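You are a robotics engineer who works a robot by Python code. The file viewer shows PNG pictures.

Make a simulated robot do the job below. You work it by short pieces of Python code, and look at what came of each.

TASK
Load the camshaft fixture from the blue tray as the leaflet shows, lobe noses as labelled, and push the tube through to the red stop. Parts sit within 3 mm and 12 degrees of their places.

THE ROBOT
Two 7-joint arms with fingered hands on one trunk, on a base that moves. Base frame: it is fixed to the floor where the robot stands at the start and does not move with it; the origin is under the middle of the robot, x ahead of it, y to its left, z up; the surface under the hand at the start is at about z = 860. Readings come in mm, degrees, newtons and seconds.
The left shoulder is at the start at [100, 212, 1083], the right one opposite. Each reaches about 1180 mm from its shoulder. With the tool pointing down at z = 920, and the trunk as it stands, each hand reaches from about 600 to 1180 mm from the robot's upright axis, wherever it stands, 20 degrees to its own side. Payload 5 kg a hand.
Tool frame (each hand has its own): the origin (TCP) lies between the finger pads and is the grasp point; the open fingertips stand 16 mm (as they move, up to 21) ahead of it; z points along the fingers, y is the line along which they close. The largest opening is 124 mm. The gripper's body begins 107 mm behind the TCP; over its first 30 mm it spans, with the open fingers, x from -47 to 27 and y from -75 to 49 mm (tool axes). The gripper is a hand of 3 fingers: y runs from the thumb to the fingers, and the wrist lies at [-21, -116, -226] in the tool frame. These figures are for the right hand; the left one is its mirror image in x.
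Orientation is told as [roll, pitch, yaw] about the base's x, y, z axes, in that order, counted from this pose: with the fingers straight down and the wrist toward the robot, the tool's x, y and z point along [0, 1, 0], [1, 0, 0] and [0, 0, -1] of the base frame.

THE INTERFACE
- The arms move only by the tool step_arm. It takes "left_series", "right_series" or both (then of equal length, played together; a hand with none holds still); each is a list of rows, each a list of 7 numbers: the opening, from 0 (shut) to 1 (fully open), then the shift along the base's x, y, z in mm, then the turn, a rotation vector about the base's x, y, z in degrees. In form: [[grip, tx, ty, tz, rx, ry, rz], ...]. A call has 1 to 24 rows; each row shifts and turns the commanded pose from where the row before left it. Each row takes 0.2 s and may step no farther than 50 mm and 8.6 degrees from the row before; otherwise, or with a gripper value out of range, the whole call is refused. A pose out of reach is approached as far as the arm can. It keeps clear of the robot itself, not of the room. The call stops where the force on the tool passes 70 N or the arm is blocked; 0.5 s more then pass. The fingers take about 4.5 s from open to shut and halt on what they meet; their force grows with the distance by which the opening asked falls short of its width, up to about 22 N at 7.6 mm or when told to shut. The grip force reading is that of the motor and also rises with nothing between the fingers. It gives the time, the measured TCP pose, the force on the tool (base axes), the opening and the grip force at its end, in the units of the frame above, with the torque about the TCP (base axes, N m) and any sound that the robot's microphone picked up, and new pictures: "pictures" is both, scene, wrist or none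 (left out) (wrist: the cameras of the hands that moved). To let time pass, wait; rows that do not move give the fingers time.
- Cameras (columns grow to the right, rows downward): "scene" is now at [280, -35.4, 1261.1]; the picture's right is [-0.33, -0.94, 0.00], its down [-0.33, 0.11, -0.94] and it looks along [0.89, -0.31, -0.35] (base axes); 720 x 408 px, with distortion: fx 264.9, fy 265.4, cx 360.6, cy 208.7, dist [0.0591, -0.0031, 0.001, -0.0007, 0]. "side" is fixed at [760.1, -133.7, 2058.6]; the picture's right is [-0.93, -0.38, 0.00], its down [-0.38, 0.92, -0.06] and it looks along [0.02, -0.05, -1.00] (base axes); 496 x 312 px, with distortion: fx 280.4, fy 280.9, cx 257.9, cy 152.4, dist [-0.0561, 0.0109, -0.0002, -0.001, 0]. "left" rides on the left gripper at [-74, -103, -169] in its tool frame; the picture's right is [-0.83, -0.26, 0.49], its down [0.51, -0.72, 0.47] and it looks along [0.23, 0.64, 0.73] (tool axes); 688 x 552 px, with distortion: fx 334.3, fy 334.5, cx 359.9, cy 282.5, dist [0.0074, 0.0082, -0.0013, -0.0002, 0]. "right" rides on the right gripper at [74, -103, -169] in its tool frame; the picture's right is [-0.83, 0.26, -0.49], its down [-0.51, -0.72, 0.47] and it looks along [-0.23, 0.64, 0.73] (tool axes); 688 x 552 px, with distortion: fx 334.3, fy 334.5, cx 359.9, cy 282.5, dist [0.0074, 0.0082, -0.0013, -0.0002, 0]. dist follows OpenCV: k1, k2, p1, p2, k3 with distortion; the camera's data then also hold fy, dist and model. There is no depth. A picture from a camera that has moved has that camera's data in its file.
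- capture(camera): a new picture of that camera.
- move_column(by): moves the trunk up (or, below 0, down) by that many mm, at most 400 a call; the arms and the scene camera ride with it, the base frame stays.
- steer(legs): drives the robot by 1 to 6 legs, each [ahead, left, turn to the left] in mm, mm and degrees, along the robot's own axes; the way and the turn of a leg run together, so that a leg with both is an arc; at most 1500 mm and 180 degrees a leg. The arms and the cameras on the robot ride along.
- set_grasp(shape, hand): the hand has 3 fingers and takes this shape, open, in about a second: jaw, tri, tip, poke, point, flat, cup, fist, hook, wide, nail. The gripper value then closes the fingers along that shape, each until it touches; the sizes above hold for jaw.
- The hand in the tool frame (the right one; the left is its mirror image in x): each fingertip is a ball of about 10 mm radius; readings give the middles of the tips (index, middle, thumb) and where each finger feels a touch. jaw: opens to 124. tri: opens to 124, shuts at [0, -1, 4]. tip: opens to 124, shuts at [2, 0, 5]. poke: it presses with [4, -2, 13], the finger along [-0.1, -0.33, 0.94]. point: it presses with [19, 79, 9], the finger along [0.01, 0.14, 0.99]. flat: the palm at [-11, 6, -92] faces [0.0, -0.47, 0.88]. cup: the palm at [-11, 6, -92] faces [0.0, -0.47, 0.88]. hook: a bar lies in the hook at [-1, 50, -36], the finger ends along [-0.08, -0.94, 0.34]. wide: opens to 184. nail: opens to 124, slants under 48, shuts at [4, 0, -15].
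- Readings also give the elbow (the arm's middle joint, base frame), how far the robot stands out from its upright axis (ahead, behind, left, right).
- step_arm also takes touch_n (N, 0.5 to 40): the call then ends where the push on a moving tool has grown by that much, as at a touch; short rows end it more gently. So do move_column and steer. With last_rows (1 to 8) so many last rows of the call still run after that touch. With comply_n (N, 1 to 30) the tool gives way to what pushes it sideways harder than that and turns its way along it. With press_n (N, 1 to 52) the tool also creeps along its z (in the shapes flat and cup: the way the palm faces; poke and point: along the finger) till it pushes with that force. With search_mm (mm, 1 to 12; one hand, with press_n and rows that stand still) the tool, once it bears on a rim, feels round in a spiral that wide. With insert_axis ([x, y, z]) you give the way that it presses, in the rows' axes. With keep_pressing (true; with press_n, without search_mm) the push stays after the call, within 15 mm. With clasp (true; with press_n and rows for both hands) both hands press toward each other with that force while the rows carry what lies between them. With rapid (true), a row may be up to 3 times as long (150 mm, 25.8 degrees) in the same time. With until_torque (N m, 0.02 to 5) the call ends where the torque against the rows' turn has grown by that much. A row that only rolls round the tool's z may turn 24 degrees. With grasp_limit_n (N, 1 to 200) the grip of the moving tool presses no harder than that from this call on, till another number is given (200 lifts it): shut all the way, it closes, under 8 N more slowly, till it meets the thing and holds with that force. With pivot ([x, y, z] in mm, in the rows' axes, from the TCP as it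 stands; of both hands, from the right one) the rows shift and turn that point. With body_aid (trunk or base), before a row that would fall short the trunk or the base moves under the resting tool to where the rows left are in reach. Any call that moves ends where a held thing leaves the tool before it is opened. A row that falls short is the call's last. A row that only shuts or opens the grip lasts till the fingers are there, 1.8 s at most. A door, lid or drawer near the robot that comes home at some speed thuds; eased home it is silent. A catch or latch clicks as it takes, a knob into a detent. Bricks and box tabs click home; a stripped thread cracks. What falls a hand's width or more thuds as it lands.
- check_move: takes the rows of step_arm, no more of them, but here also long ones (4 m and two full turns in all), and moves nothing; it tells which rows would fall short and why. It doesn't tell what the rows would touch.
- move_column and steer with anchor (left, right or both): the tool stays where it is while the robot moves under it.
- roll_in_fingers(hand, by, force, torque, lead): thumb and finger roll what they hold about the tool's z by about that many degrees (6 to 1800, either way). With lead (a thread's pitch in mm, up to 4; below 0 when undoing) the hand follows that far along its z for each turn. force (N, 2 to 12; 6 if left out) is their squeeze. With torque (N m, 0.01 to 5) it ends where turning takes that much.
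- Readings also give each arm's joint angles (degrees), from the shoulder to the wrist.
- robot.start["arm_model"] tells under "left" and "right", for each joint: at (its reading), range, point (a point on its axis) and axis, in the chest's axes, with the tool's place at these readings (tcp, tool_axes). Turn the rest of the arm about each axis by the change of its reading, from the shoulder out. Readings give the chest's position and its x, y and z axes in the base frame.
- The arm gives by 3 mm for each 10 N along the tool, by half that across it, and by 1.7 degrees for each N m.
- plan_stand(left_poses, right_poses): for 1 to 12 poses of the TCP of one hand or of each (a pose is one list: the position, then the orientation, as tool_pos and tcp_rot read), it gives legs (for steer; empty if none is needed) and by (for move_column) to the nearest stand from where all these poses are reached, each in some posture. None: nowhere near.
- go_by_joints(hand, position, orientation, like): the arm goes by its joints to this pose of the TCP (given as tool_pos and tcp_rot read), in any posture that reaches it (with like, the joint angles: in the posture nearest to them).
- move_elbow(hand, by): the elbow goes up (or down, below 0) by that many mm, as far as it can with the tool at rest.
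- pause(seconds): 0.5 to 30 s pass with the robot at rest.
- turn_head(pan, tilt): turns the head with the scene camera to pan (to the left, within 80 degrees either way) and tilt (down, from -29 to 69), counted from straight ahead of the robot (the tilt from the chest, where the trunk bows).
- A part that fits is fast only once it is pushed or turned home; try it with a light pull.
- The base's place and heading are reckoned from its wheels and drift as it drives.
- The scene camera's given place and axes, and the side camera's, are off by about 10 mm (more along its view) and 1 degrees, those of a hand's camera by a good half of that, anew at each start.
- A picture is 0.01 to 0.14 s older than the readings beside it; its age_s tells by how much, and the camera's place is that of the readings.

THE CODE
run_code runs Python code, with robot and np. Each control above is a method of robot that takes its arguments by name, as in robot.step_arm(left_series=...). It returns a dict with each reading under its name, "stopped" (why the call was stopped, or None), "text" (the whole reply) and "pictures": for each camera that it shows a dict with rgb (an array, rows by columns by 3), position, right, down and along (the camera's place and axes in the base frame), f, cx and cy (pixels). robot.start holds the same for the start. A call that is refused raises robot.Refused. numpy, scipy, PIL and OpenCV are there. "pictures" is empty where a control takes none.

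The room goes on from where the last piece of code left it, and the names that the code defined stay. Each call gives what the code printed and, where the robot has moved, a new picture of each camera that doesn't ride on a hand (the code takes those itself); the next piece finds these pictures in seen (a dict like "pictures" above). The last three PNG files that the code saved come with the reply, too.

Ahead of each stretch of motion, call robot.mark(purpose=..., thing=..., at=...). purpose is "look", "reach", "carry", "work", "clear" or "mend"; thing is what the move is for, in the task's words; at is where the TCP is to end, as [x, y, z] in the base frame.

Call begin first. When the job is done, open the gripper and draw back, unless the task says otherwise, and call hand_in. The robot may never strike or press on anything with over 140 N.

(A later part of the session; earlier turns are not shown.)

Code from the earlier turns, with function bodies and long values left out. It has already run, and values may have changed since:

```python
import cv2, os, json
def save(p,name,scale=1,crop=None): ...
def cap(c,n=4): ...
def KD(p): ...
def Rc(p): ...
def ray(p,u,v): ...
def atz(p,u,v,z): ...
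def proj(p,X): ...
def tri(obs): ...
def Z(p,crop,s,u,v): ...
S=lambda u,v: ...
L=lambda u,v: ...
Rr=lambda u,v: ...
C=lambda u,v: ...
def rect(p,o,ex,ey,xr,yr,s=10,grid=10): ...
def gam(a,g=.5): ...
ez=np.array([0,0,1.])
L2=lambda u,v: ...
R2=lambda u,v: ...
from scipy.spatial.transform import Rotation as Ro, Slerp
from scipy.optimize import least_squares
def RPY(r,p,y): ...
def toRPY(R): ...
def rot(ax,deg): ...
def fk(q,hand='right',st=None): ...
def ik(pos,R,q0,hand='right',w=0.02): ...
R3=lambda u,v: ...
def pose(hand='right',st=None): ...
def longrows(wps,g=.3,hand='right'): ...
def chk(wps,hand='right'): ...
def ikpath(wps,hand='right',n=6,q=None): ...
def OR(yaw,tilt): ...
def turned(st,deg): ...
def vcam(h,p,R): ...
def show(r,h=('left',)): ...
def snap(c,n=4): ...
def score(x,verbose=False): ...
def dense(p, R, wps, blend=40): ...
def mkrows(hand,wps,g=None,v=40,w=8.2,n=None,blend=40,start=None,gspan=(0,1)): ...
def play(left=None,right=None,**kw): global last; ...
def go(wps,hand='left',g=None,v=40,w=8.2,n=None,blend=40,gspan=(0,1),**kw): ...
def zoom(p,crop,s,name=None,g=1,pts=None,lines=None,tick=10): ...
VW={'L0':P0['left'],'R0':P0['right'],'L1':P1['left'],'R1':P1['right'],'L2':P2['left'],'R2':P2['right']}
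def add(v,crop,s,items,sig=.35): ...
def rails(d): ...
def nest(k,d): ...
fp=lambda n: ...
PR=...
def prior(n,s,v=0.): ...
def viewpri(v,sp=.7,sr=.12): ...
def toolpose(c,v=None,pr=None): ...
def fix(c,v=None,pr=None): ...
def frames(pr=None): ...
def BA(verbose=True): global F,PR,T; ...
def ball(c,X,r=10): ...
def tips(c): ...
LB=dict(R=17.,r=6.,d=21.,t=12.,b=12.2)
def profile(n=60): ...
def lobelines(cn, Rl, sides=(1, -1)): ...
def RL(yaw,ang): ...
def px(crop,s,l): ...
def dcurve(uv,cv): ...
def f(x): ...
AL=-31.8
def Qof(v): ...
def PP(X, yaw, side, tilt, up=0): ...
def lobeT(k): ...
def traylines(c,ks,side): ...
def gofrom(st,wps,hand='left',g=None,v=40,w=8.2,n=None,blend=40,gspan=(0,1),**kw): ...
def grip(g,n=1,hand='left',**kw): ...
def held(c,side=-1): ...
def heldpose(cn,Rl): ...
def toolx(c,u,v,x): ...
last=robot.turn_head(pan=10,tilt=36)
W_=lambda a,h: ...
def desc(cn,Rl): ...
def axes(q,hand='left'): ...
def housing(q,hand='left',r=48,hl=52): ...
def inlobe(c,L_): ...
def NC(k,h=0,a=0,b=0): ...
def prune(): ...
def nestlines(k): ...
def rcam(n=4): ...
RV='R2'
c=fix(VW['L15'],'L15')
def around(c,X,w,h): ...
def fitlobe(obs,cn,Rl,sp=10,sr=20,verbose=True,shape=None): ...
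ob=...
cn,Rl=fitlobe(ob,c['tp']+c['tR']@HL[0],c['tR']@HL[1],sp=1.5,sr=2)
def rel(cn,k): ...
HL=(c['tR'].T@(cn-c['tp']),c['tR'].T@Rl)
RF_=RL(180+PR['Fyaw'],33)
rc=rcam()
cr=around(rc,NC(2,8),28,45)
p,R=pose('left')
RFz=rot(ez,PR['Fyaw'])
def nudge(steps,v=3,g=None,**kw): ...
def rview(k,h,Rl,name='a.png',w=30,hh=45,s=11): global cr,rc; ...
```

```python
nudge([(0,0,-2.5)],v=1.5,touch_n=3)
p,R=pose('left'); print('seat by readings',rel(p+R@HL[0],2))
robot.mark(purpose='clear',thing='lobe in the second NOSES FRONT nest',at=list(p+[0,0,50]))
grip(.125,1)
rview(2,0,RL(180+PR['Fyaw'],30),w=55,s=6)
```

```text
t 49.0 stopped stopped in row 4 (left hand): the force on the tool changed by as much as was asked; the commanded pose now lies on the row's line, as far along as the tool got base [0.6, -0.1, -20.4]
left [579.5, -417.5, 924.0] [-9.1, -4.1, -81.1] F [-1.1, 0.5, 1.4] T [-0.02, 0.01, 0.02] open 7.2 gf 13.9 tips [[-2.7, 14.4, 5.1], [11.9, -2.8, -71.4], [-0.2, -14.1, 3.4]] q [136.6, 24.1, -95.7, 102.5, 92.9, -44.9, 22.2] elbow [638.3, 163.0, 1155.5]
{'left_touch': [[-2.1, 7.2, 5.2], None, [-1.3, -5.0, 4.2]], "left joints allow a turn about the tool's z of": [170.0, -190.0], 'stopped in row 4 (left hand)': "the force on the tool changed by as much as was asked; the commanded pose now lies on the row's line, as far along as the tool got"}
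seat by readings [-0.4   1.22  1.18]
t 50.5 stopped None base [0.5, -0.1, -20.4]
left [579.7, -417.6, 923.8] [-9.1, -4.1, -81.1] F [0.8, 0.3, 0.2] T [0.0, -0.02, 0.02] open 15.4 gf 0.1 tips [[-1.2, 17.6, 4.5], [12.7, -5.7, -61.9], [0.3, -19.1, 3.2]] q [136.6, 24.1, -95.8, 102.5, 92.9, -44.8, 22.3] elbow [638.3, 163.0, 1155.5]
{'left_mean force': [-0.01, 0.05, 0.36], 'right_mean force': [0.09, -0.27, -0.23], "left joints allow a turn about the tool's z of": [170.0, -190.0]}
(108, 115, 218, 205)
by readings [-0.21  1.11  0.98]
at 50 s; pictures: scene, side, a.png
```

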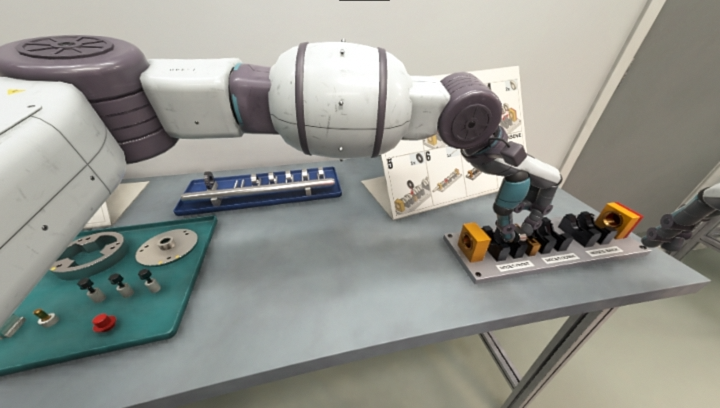

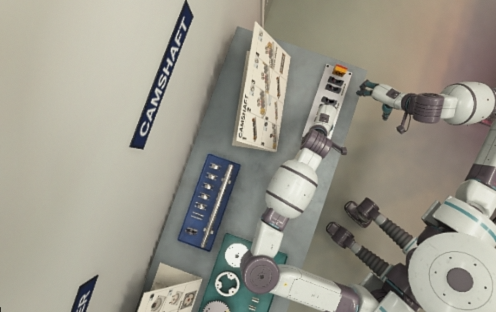

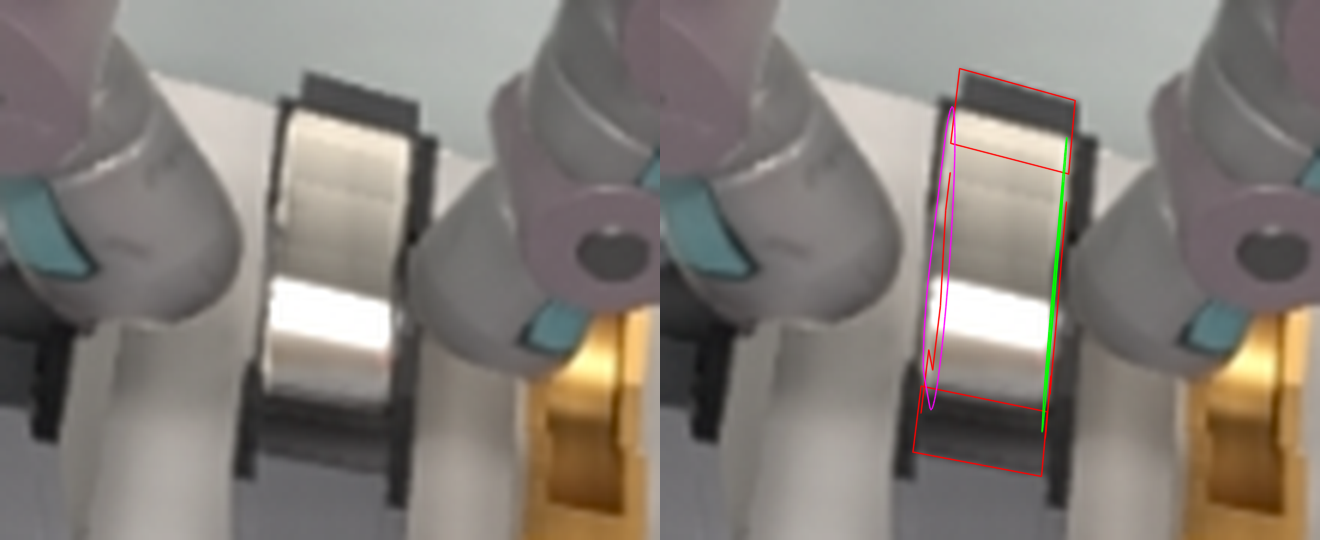

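```python
rcx=rc; cx_=fix(snap('left')); 
zoom(rcx,(80,80,250,215),7,'c.png',lines=[ball(rcx,t,10) for t in tips(cx_)[::2]])
Q=Qof([-2.8,27.5,1.9]); M0=np.array([-1.8,.7,4.6])
TP=np.array([15.8,0,1.5])
def TX(k,pt): return lobeT(k)+rot(ez,PR['Tyaw'])@np.array(pt,float)
pg,Rg=PP(TX(1,TP),PR['Tyaw'],90,-5)
p,R=pose('left')
wps=[(p+[0,0,55],R),((650,-200,1010),RPY(0,0,-40)),((830,30,1005),RPY(0,0,50)),(pg+[0,0,70],Rg),(pg+[0,0,30],Rg)]
r=robot.check_move(left_series=longrows(wps,g=.125,hand='left')); print(r['text'])
if 'every row' in r['text']:
    robot.mark(purpose='reach',thing='second lobe in the blue tray',at=list(pg))
    go(wps,v=38,blend=[20,80,80,25])
    VW['L16']=snap('left'); viewpri('L16'); c=fix(VW['L16'])
    zoom(c,(330,300,530,490),7,'a.png',lines=traylines(c,range(1,4),-1))
    zoom(c,(330,300,530,490),7,'b.png')
```

```text
every row is in reach
left fingertips at the last pose, as now bent (base frame): [[940.0, 117.0, 912.0], [924.0, 87.0, 976.0], [943.0, 80.0, 910.0]]
t 57.3 stopped None base [0.5, -0.2, -20.4]
left [939.7, 98.7, 914.3] [-5.1, -3.3, 98.3] F [1.6, -0.1, -0.6] T [0.01, 0.01, -0.03] open 15.2 gf 0.1 tips [[-1.2, 17.6, 4.5], [11.5, -5.1, -57.3], [0.3, -19.1, 3.2]] q [144.9, 38.4, -115.8, 74.3, 83.0, -113.4, 148.3] elbow [619.9, 289.7, 1189.5]
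{"left joints allow a turn about the tool's z of": [300.0, -40.0]}
at 57 s; pictures: scene, side, c.png, a.png, b.png
```

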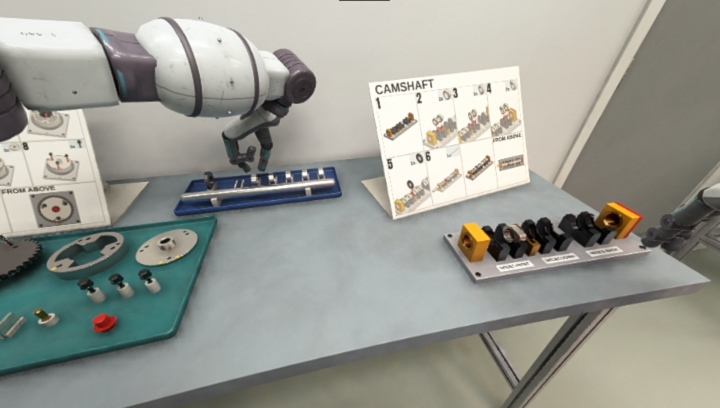

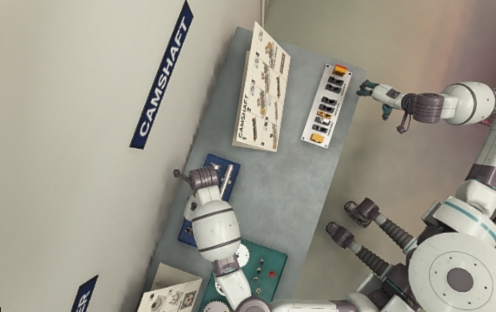

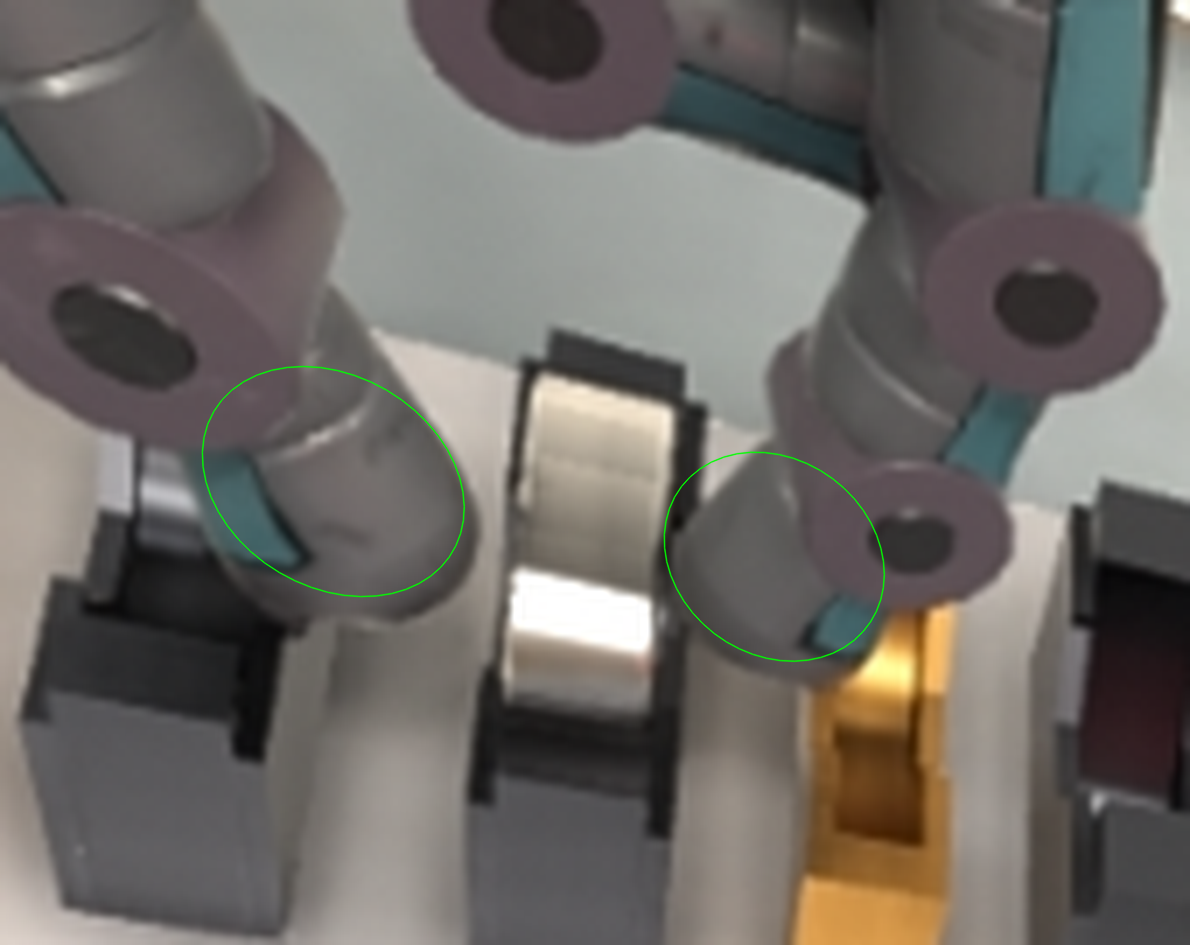

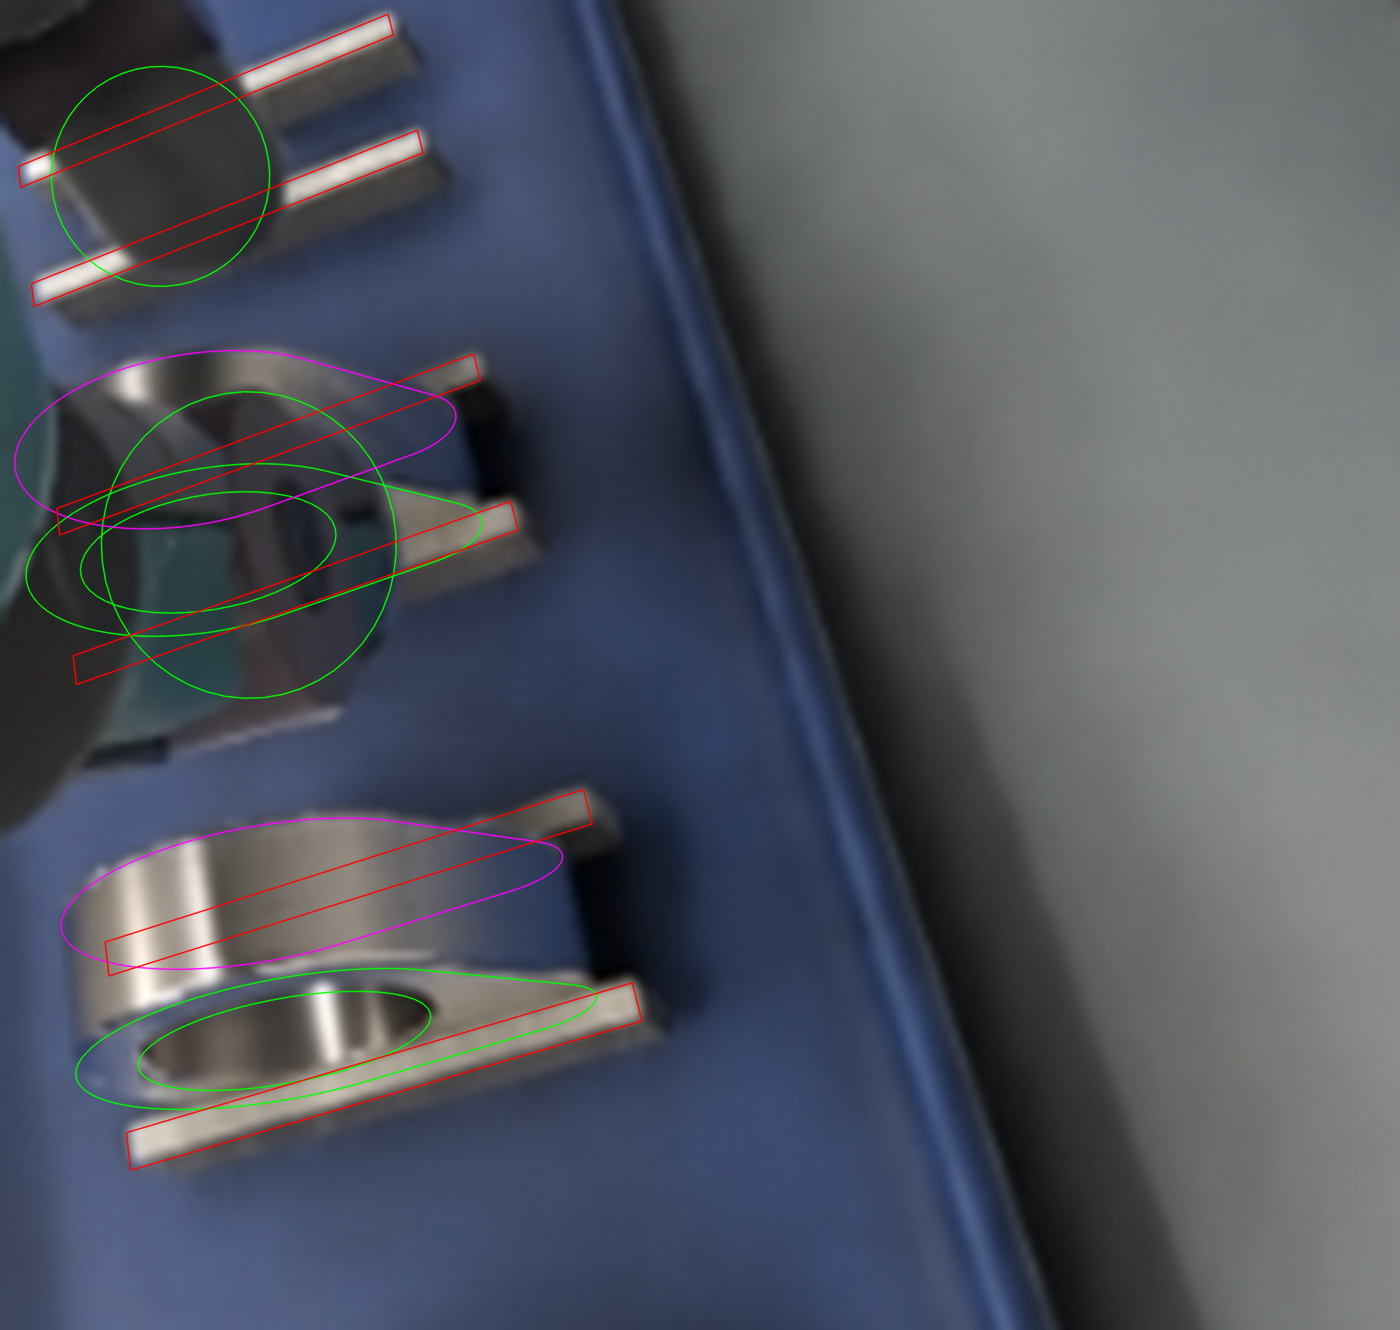

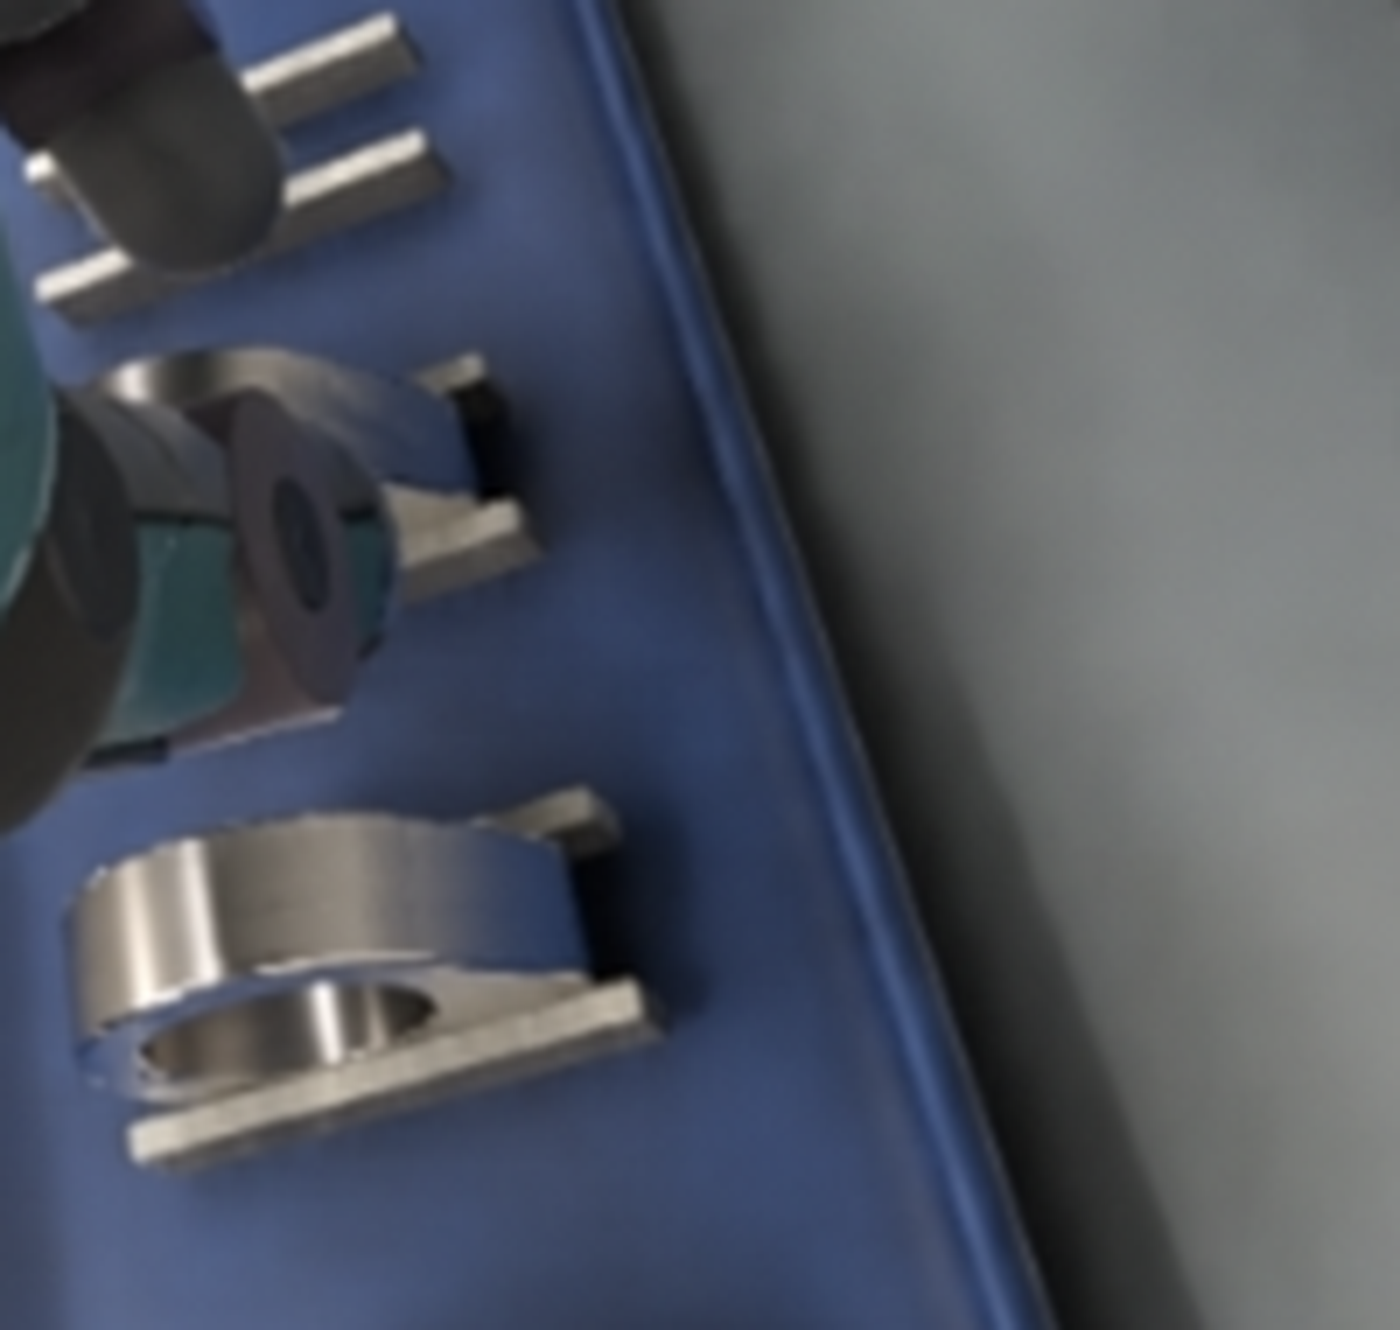

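```python
def regis(c,items,sp=1.5,sr=.15):
    # refine the tool pose of one picture from known points: items (X, uv)
    Xs=np.array([i[0] for i in items]); uv=np.array([i[1] for i in items])
    def mk(x):
        D=Ro.from_rotvec(np.radians(x[3:])).as_matrix(); o=dict(c); o['tp']=c['tp']+x[:3]; o['tR']=D@c['tR']; o['position']=o['tp']+D@(c['position']-c['tp']); o['right'],o['down'],o['along']=Rc(c)@D.T; return o
    s=least_squares(lambda x:np.r_[((proj(mk(x),Xs)-uv)/.4).ravel(),x[:3]/sp,x[3:]/sr],np.zeros(6),loss='soft_l1',f_scale=2); print('regis',s.x,np.abs(s.fun[:-6]).mean()*.4); return mk(s.x)
def railreg(c,ks,sp=1.0):
    # automatic: bright rail tops against the blue tray, by correlation
    g=c['rgb'].astype(np.float32); g=g[...,0]; items=[]
    for k in ks:
        for s in(1,-1):
            for e in(1,-1):
                X=T(e*PR['Lr'],-k*PR['pit']+s*PR['wr'],0); items.append((X,proj(c,X)[0],'%d%s%s'%(k,'+-'[s<0],'fn'[e<0])))
    return items
def RP(n): return T((1 if n[2]=='f' else -1)*PR['Lr'],-int(n[0])*PR['pit']+(1 if n[1]=='+' else -1)*PR['wr'],0)
def regrails(c,crop,s,d): return regis(c,[(RP(n),px(crop,s,[uv])[0]) for n,uv in d.items()])
c=regrails(c,(330,300),7,{'0+f':(393,21),'0-f':(422,139),'0+n':(27,174),'0-n':(38,293),'1+f':(481,364),'1-f':(517,512),'2+f':(590,801),'2-f':(641,997),'2-n':(131,1146)})
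pg,Rg=PP(TX(1,TP+[.3,.7,.3]),PR['Tyaw'],90,-2)
gofrom((c['tp'],c['tR']),[(pg,Rg)],v=8,touch_n=3); print(pg)
c=fix(snap('left'))
zoom(c,(320,270,520,460),7,'a.png',lines=traylines(c,range(1,4),-1),g=.8)
zoom(c,(320,270,520,460),7,'b.png',g=.8)
```

```text
regis [-0.29 -0.42  0.41  0.03  0.04  0.04] 0.13083467774868357
t 59.1 stopped None base [0.6, -0.1, -20.4]
left [940.7, 99.4, 887.6] [-2.5, -3.5, 98.6] F [0.5, -0.8, 0.5] T [0.01, -0.01, -0.01] open 15.2 gf 0.0 tips [[-1.2, 17.6, 4.5], [11.5, -5.1, -57.3], [0.3, -19.1, 3.2]] q [142.9, 37.5, -116.7, 71.8, 84.3, -112.5, 146.8] elbow [621.3, 276.9, 1177.2]
{"left joints allow a turn about the tool's z of": [300.0, -40.0]}
[940.24  99.99 886.89]
at 59 s; pictures: scene, side, a.png, b.png
```

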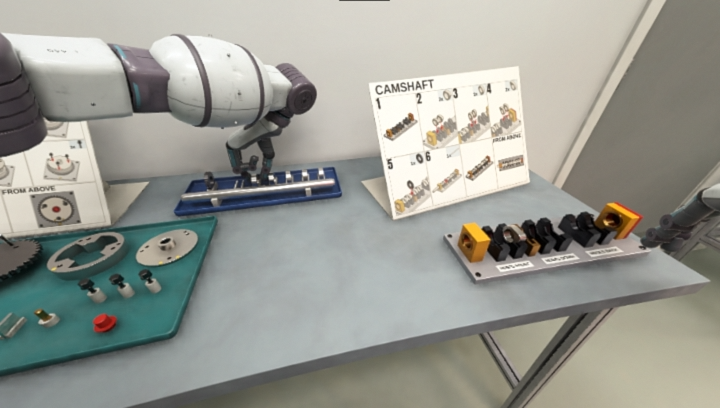

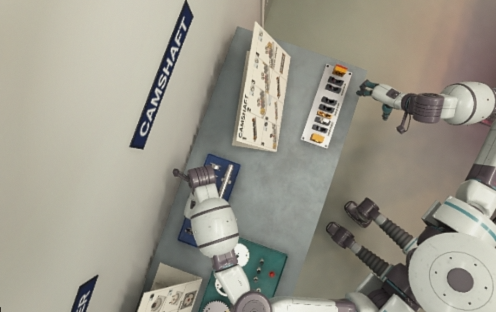

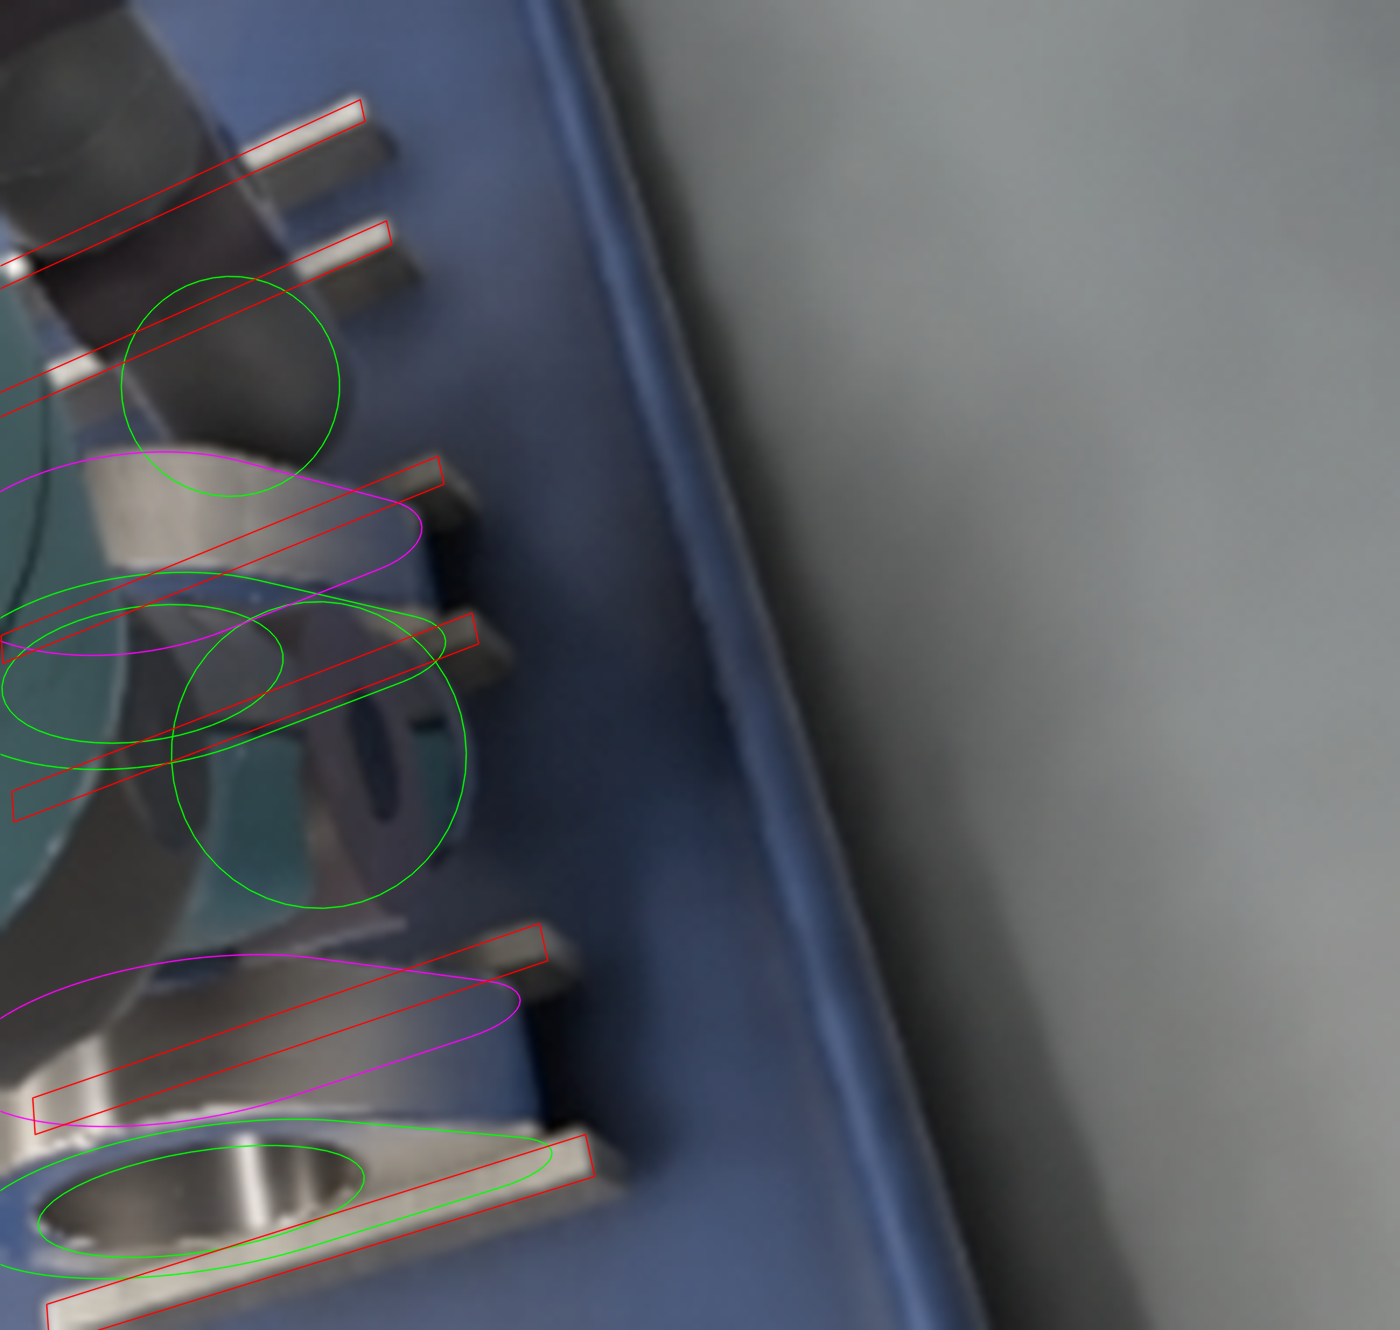

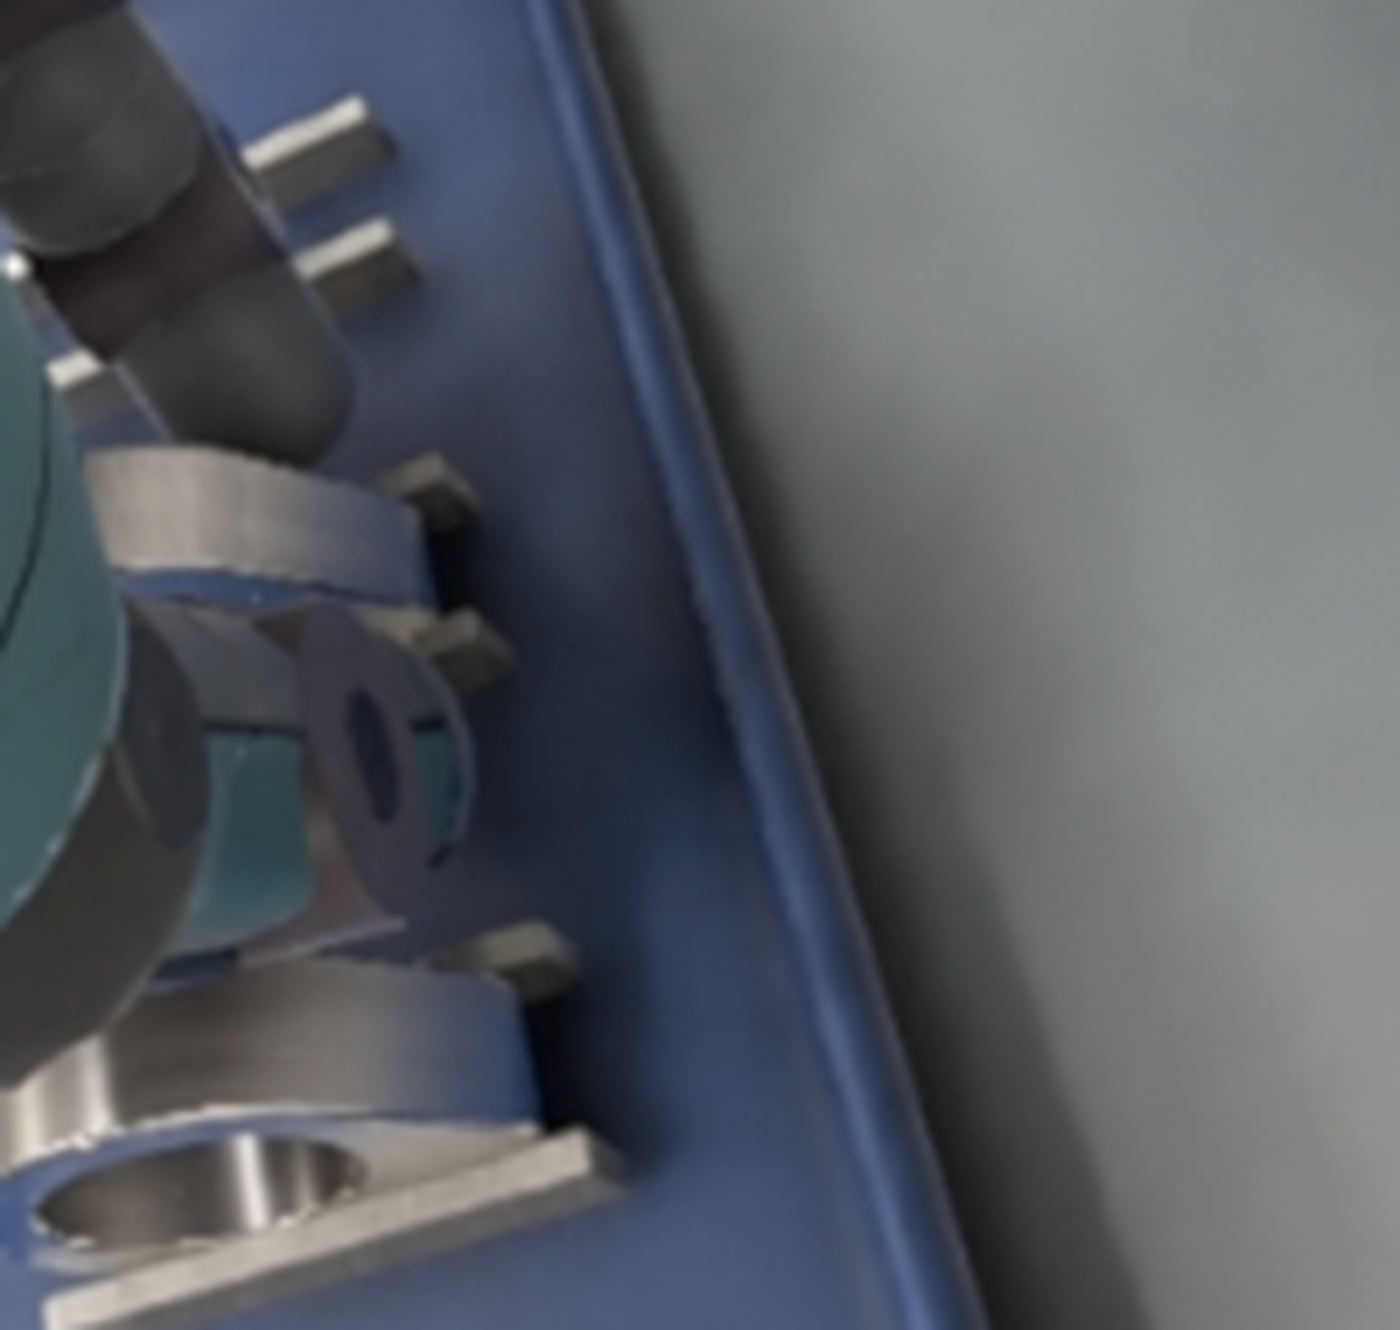

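```python
c=regrails(c,(320,270),7,{'0+f':(360,105),'0-f':(387,228),'1+f':(439,466),'1-f':(473,623),'2+f':(540,937),'2-f':(586,1148),'2-n':(45,1315)})
RT=rot(ez,PR['Tyaw']); e=RT.T@(c['tp']+c['tR']@M0-lobeT(1)); print('pinch at',e)
def pinchinfo(c,cn):
    for i in(0,2):
        t=last.get('left_touch',[None]*3)[i]
        if t: print('touch',RT.T@(c['tp']+c['tR']@np.array(t)-cn),'touch-mid',np.array(t)-last['left_fingertips'][i])
if abs(e[0]-15.8)<1 and e[2]<3.2:
    grip(.045,3); pinchinfo(c,lobeT(1))
    c['rgb']=snap('left')['rgb']
    zoom(c,(320,295,440,405),10,'a.png',g=.8,lines=lobelines(lobeT(1),RL(PR['Tyaw'],AL),(-1,1)))
```

```text
regis [ 0.13 -0.54 -0.02 -0.02 -0.01  0.06] 0.0846323497359549
pinch at [16.65 -0.41  2.4 ]
t 60.8 stopped None base [0.6, -0.1, -20.4]
left [940.8, 99.7, 887.4] [-2.5, -3.5, 98.6] F [0.2, 1.2, 0.2] T [-0.03, -0.03, 0.03] open 10.5 gf 13.9 tips [[-2.6, 13.4, 4.7], [11.3, -4.1, -68.9], [-0.6, -13.2, 2.6]] q [142.9, 37.5, -116.7, 71.8, 84.3, -112.5, 146.8] elbow [621.3, 277.3, 1178.4]
{'left_mean force': [-0.15, 0.27, 0.15], 'left_touch': [[-1.8, 7.3, 3.9], None, [-1.2, -5.5, 3.2]], 'right_mean force': [-0.19, 0.03, 0.01], "left joints allow a turn about the tool's z of": [300.0, -40.0]}
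touch [15.92  6.1   3.5 ] touch-mid [ 0.8 -6.1 -0.8]
touch [16.67 -6.71  3.38] touch-mid [-0.6  7.7  0.6]
at 61 s; pictures: scene, side, a.png
```

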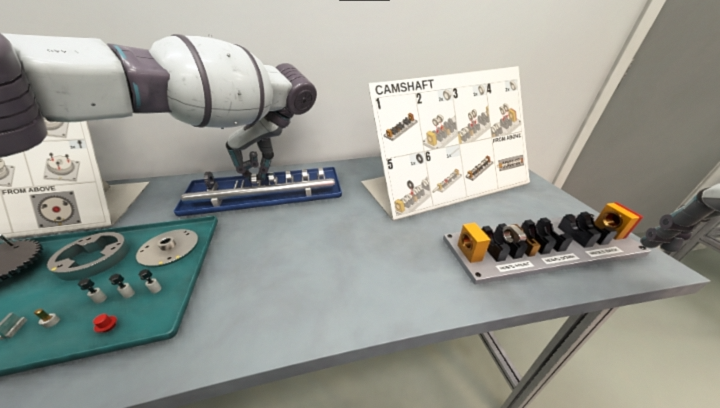

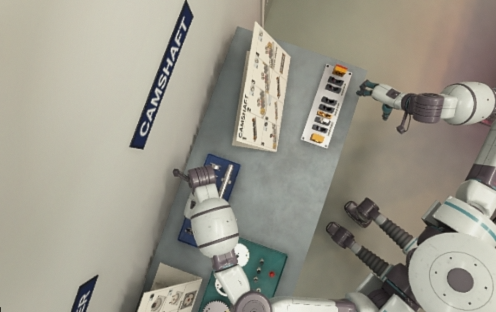

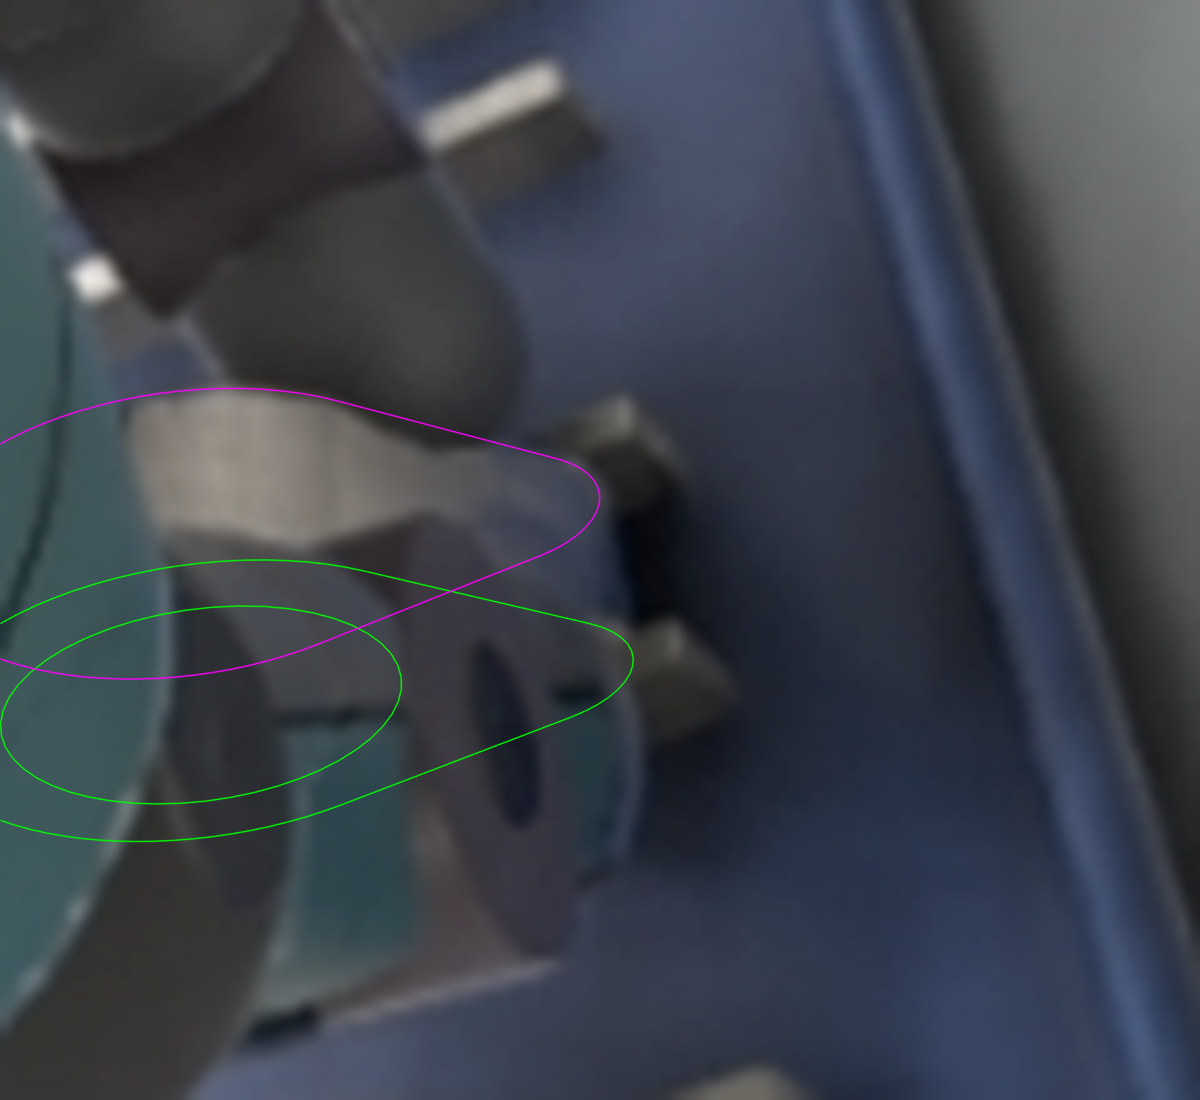

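```python
HL=(c['tR'].T@(lobeT(1)-c['tp']),c['tR'].T@RL(PR['Tyaw'],AL))
robot.mark(purpose='carry',thing='second lobe, to be turned nose front',at=[732,0,885])
p,R=pose('left'); go([(p+[0,0,12],R)],v=4)
c=fix(snap('left',2)); a=zoom(c,(330,315,410,385),9,g=.8,lines=held(c)); 
last=robot.pause(seconds=1.5); show(last)
c=fix(snap('left',2)); b=zoom(c,(330,315,410,385),9,g=.8,lines=held(c)); save(np.hstack([a,b]),'a.png')
```

```text
t 62.6 stopped None base [0.6, -0.1, -20.4]
left [941.3, 99.3, 900.0] [-2.5, -3.5, 98.6] F [-1.5, 0.2, -1.3] T [0.02, -0.03, 0.04] open 10.5 gf 14.8 tips [[-2.6, 13.4, 4.7], [12.3, -3.1, -69.9], [-0.6, -13.2, 2.6]] q [146.2, 36.6, -120.6, 71.8, 87.2, -111.3, 146.3] elbow [618.7, 277.6, 1196.6]
{'left_touch': [[-1.7, 7.2, 4.9], None, [-1.6, -5.4, 3.1]], "left joints allow a turn about the tool's z of": [300.0, -40.0]}
t 64.1 stopped None base [0.5, -0.1, -20.4]
left [941.2, 99.3, 899.9] [-2.5, -3.5, 98.6] F [0.2, 0.1, -0.7] T [-0.02, 0.0, 0.01] open 10.5 gf 14.5 tips [[-2.6, 13.4, 4.7], [12.3, -3.1, -69.9], [-0.6, -13.2, 2.6]] q [146.1, 36.6, -120.5, 71.7, 87.2, -111.3, 146.3] elbow [618.7, 277.6, 1196.6]
{'left_mean force': [0.08, 0.13, -0.6], 'left_touch': [[-1.8, 6.8, 3.9], None, [-1.1, -5.1, 2.9]], 'right_mean force': [0.04, -0.13, 0.03]}
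at 64 s; pictures: scene, side, a.png
```

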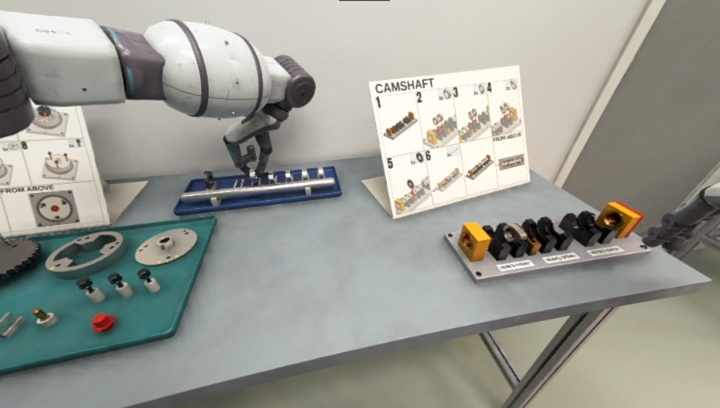

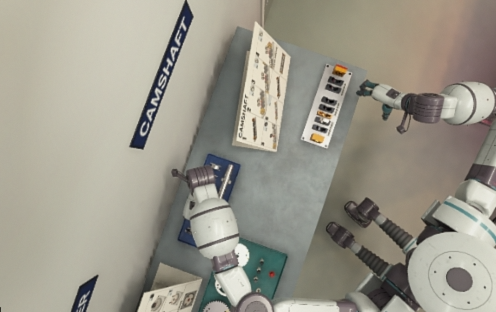

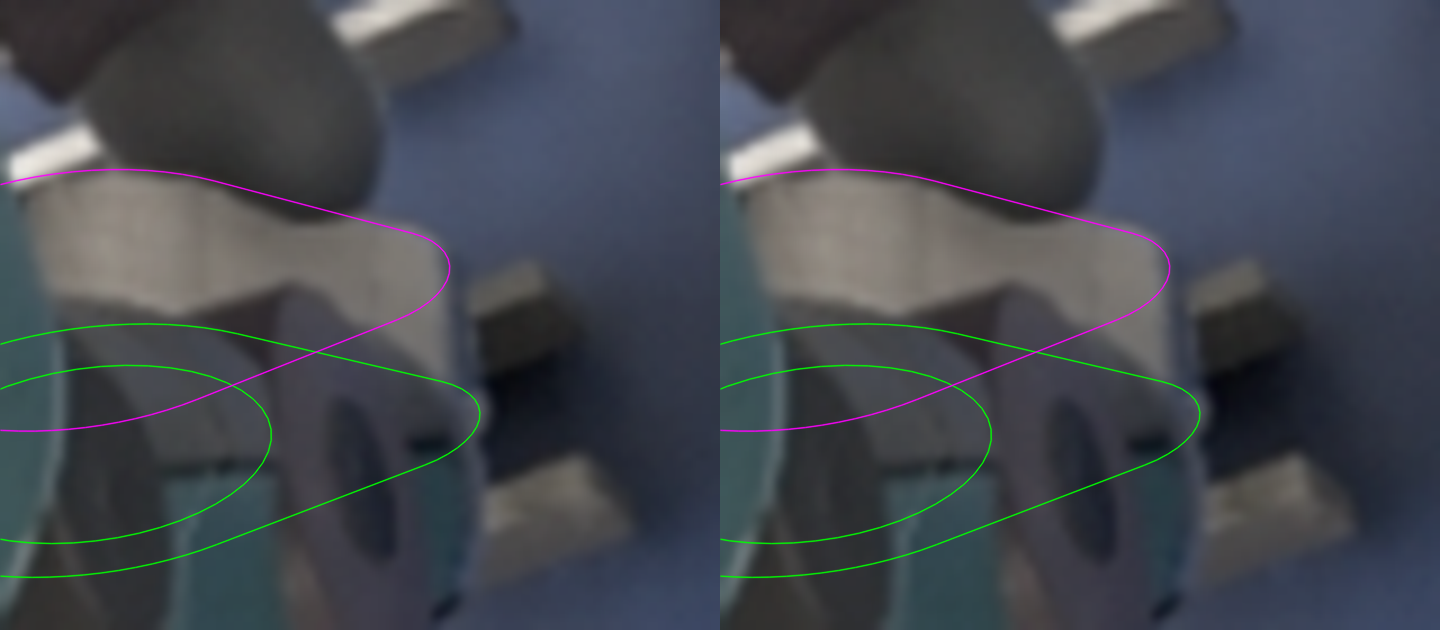

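```python
c15=fix(VW['L15'],'L15'); r15=fix(VW[RV],RV)
Xk,e=tri([(c15,*px((320,295),10,[(503,712)])[0]),(r15,*px((0,0),4,[(442,316)])[0])]); print('thumb knuckle face',c15['tR'].T@(Xk-c15['tp']),e)
for n,uv,x in(('index distal',(856,473),-14),('index mid',(950,299),-16),('thumb nail',(537,530),0),('thumb outer',(470,420),0),('thumb kn outer',(335,262),-12)):
    o,d=ray(r15,*px((0,0),4,[uv])[0]); o=c15['tR'].T@(o-c15['tp']); d=c15['tR'].T@d; print(n,o+d*(x-o[0])/d[0])
ZT=859.0; SPc=np.array([748,3,ZT+17.6]); RS=RL(195,AL)
ps,Rs=heldpose(SPc+[0,0,6],RS); p,R=pose('left')
wps=[(p+[0,0,55],R),((830,60,975),RPY(0,0,12)),(ps+[0,0,50],Rs),(ps,Rs)]
r=robot.check_move(left_series=longrows(wps,g=.045,hand='left')); print(r['text'])
if 'every row' in r['text']:
    go(wps,v=25,blend=[20,60,25])
    c=fix(snap('left',2)); zoom(c,(320,305,420,395),9,'a.png',g=.8,lines=held(c))
```

```text
thumb knuckle face [-13.04 -25.49 -18.67] [array([-0.2, -0.2]), array([-0.2,  0.1])]
index distal [-14.    24.18  -9.12]
index mid [-16.    34.37 -38.27]
thumb nail [  0.   -18.19  17.65]
thumb outer [  0.   -24.83   1.81]
thumb kn outer [-12.   -35.43 -21.87]
every row is in reach
left fingertips at the last pose, as now bent (base frame): [[735.0, -12.0, 885.0], [744.0, 14.0, 959.0], [728.0, 13.0, 886.0]]
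t 70.5 stopped None base [0.5, -0.1, -20.4]
left [732.9, 2.4, 888.6] [-2.4, -4.0, -68.6] F [-0.2, 0.3, -0.5] T [-0.02, 0.02, 0.02] open 10.0 gf 12.5 tips [[-2.6, 13.4, 4.7], [12.3, -1.9, -70.5], [-0.7, -14.2, 2.0]] q [141.9, 71.7, -104.5, 116.4, 100.7, -47.3, -6.1] elbow [488.8, 516.6, 1116.0]
{'left_touch': [[-1.9, 5.8, 4.4], None, [-1.4, -6.0, 2.8]], "left joints allow a turn about the tool's z of": [170.0, -160.0]}
at 71 s; pictures: scene, side, a.png
```

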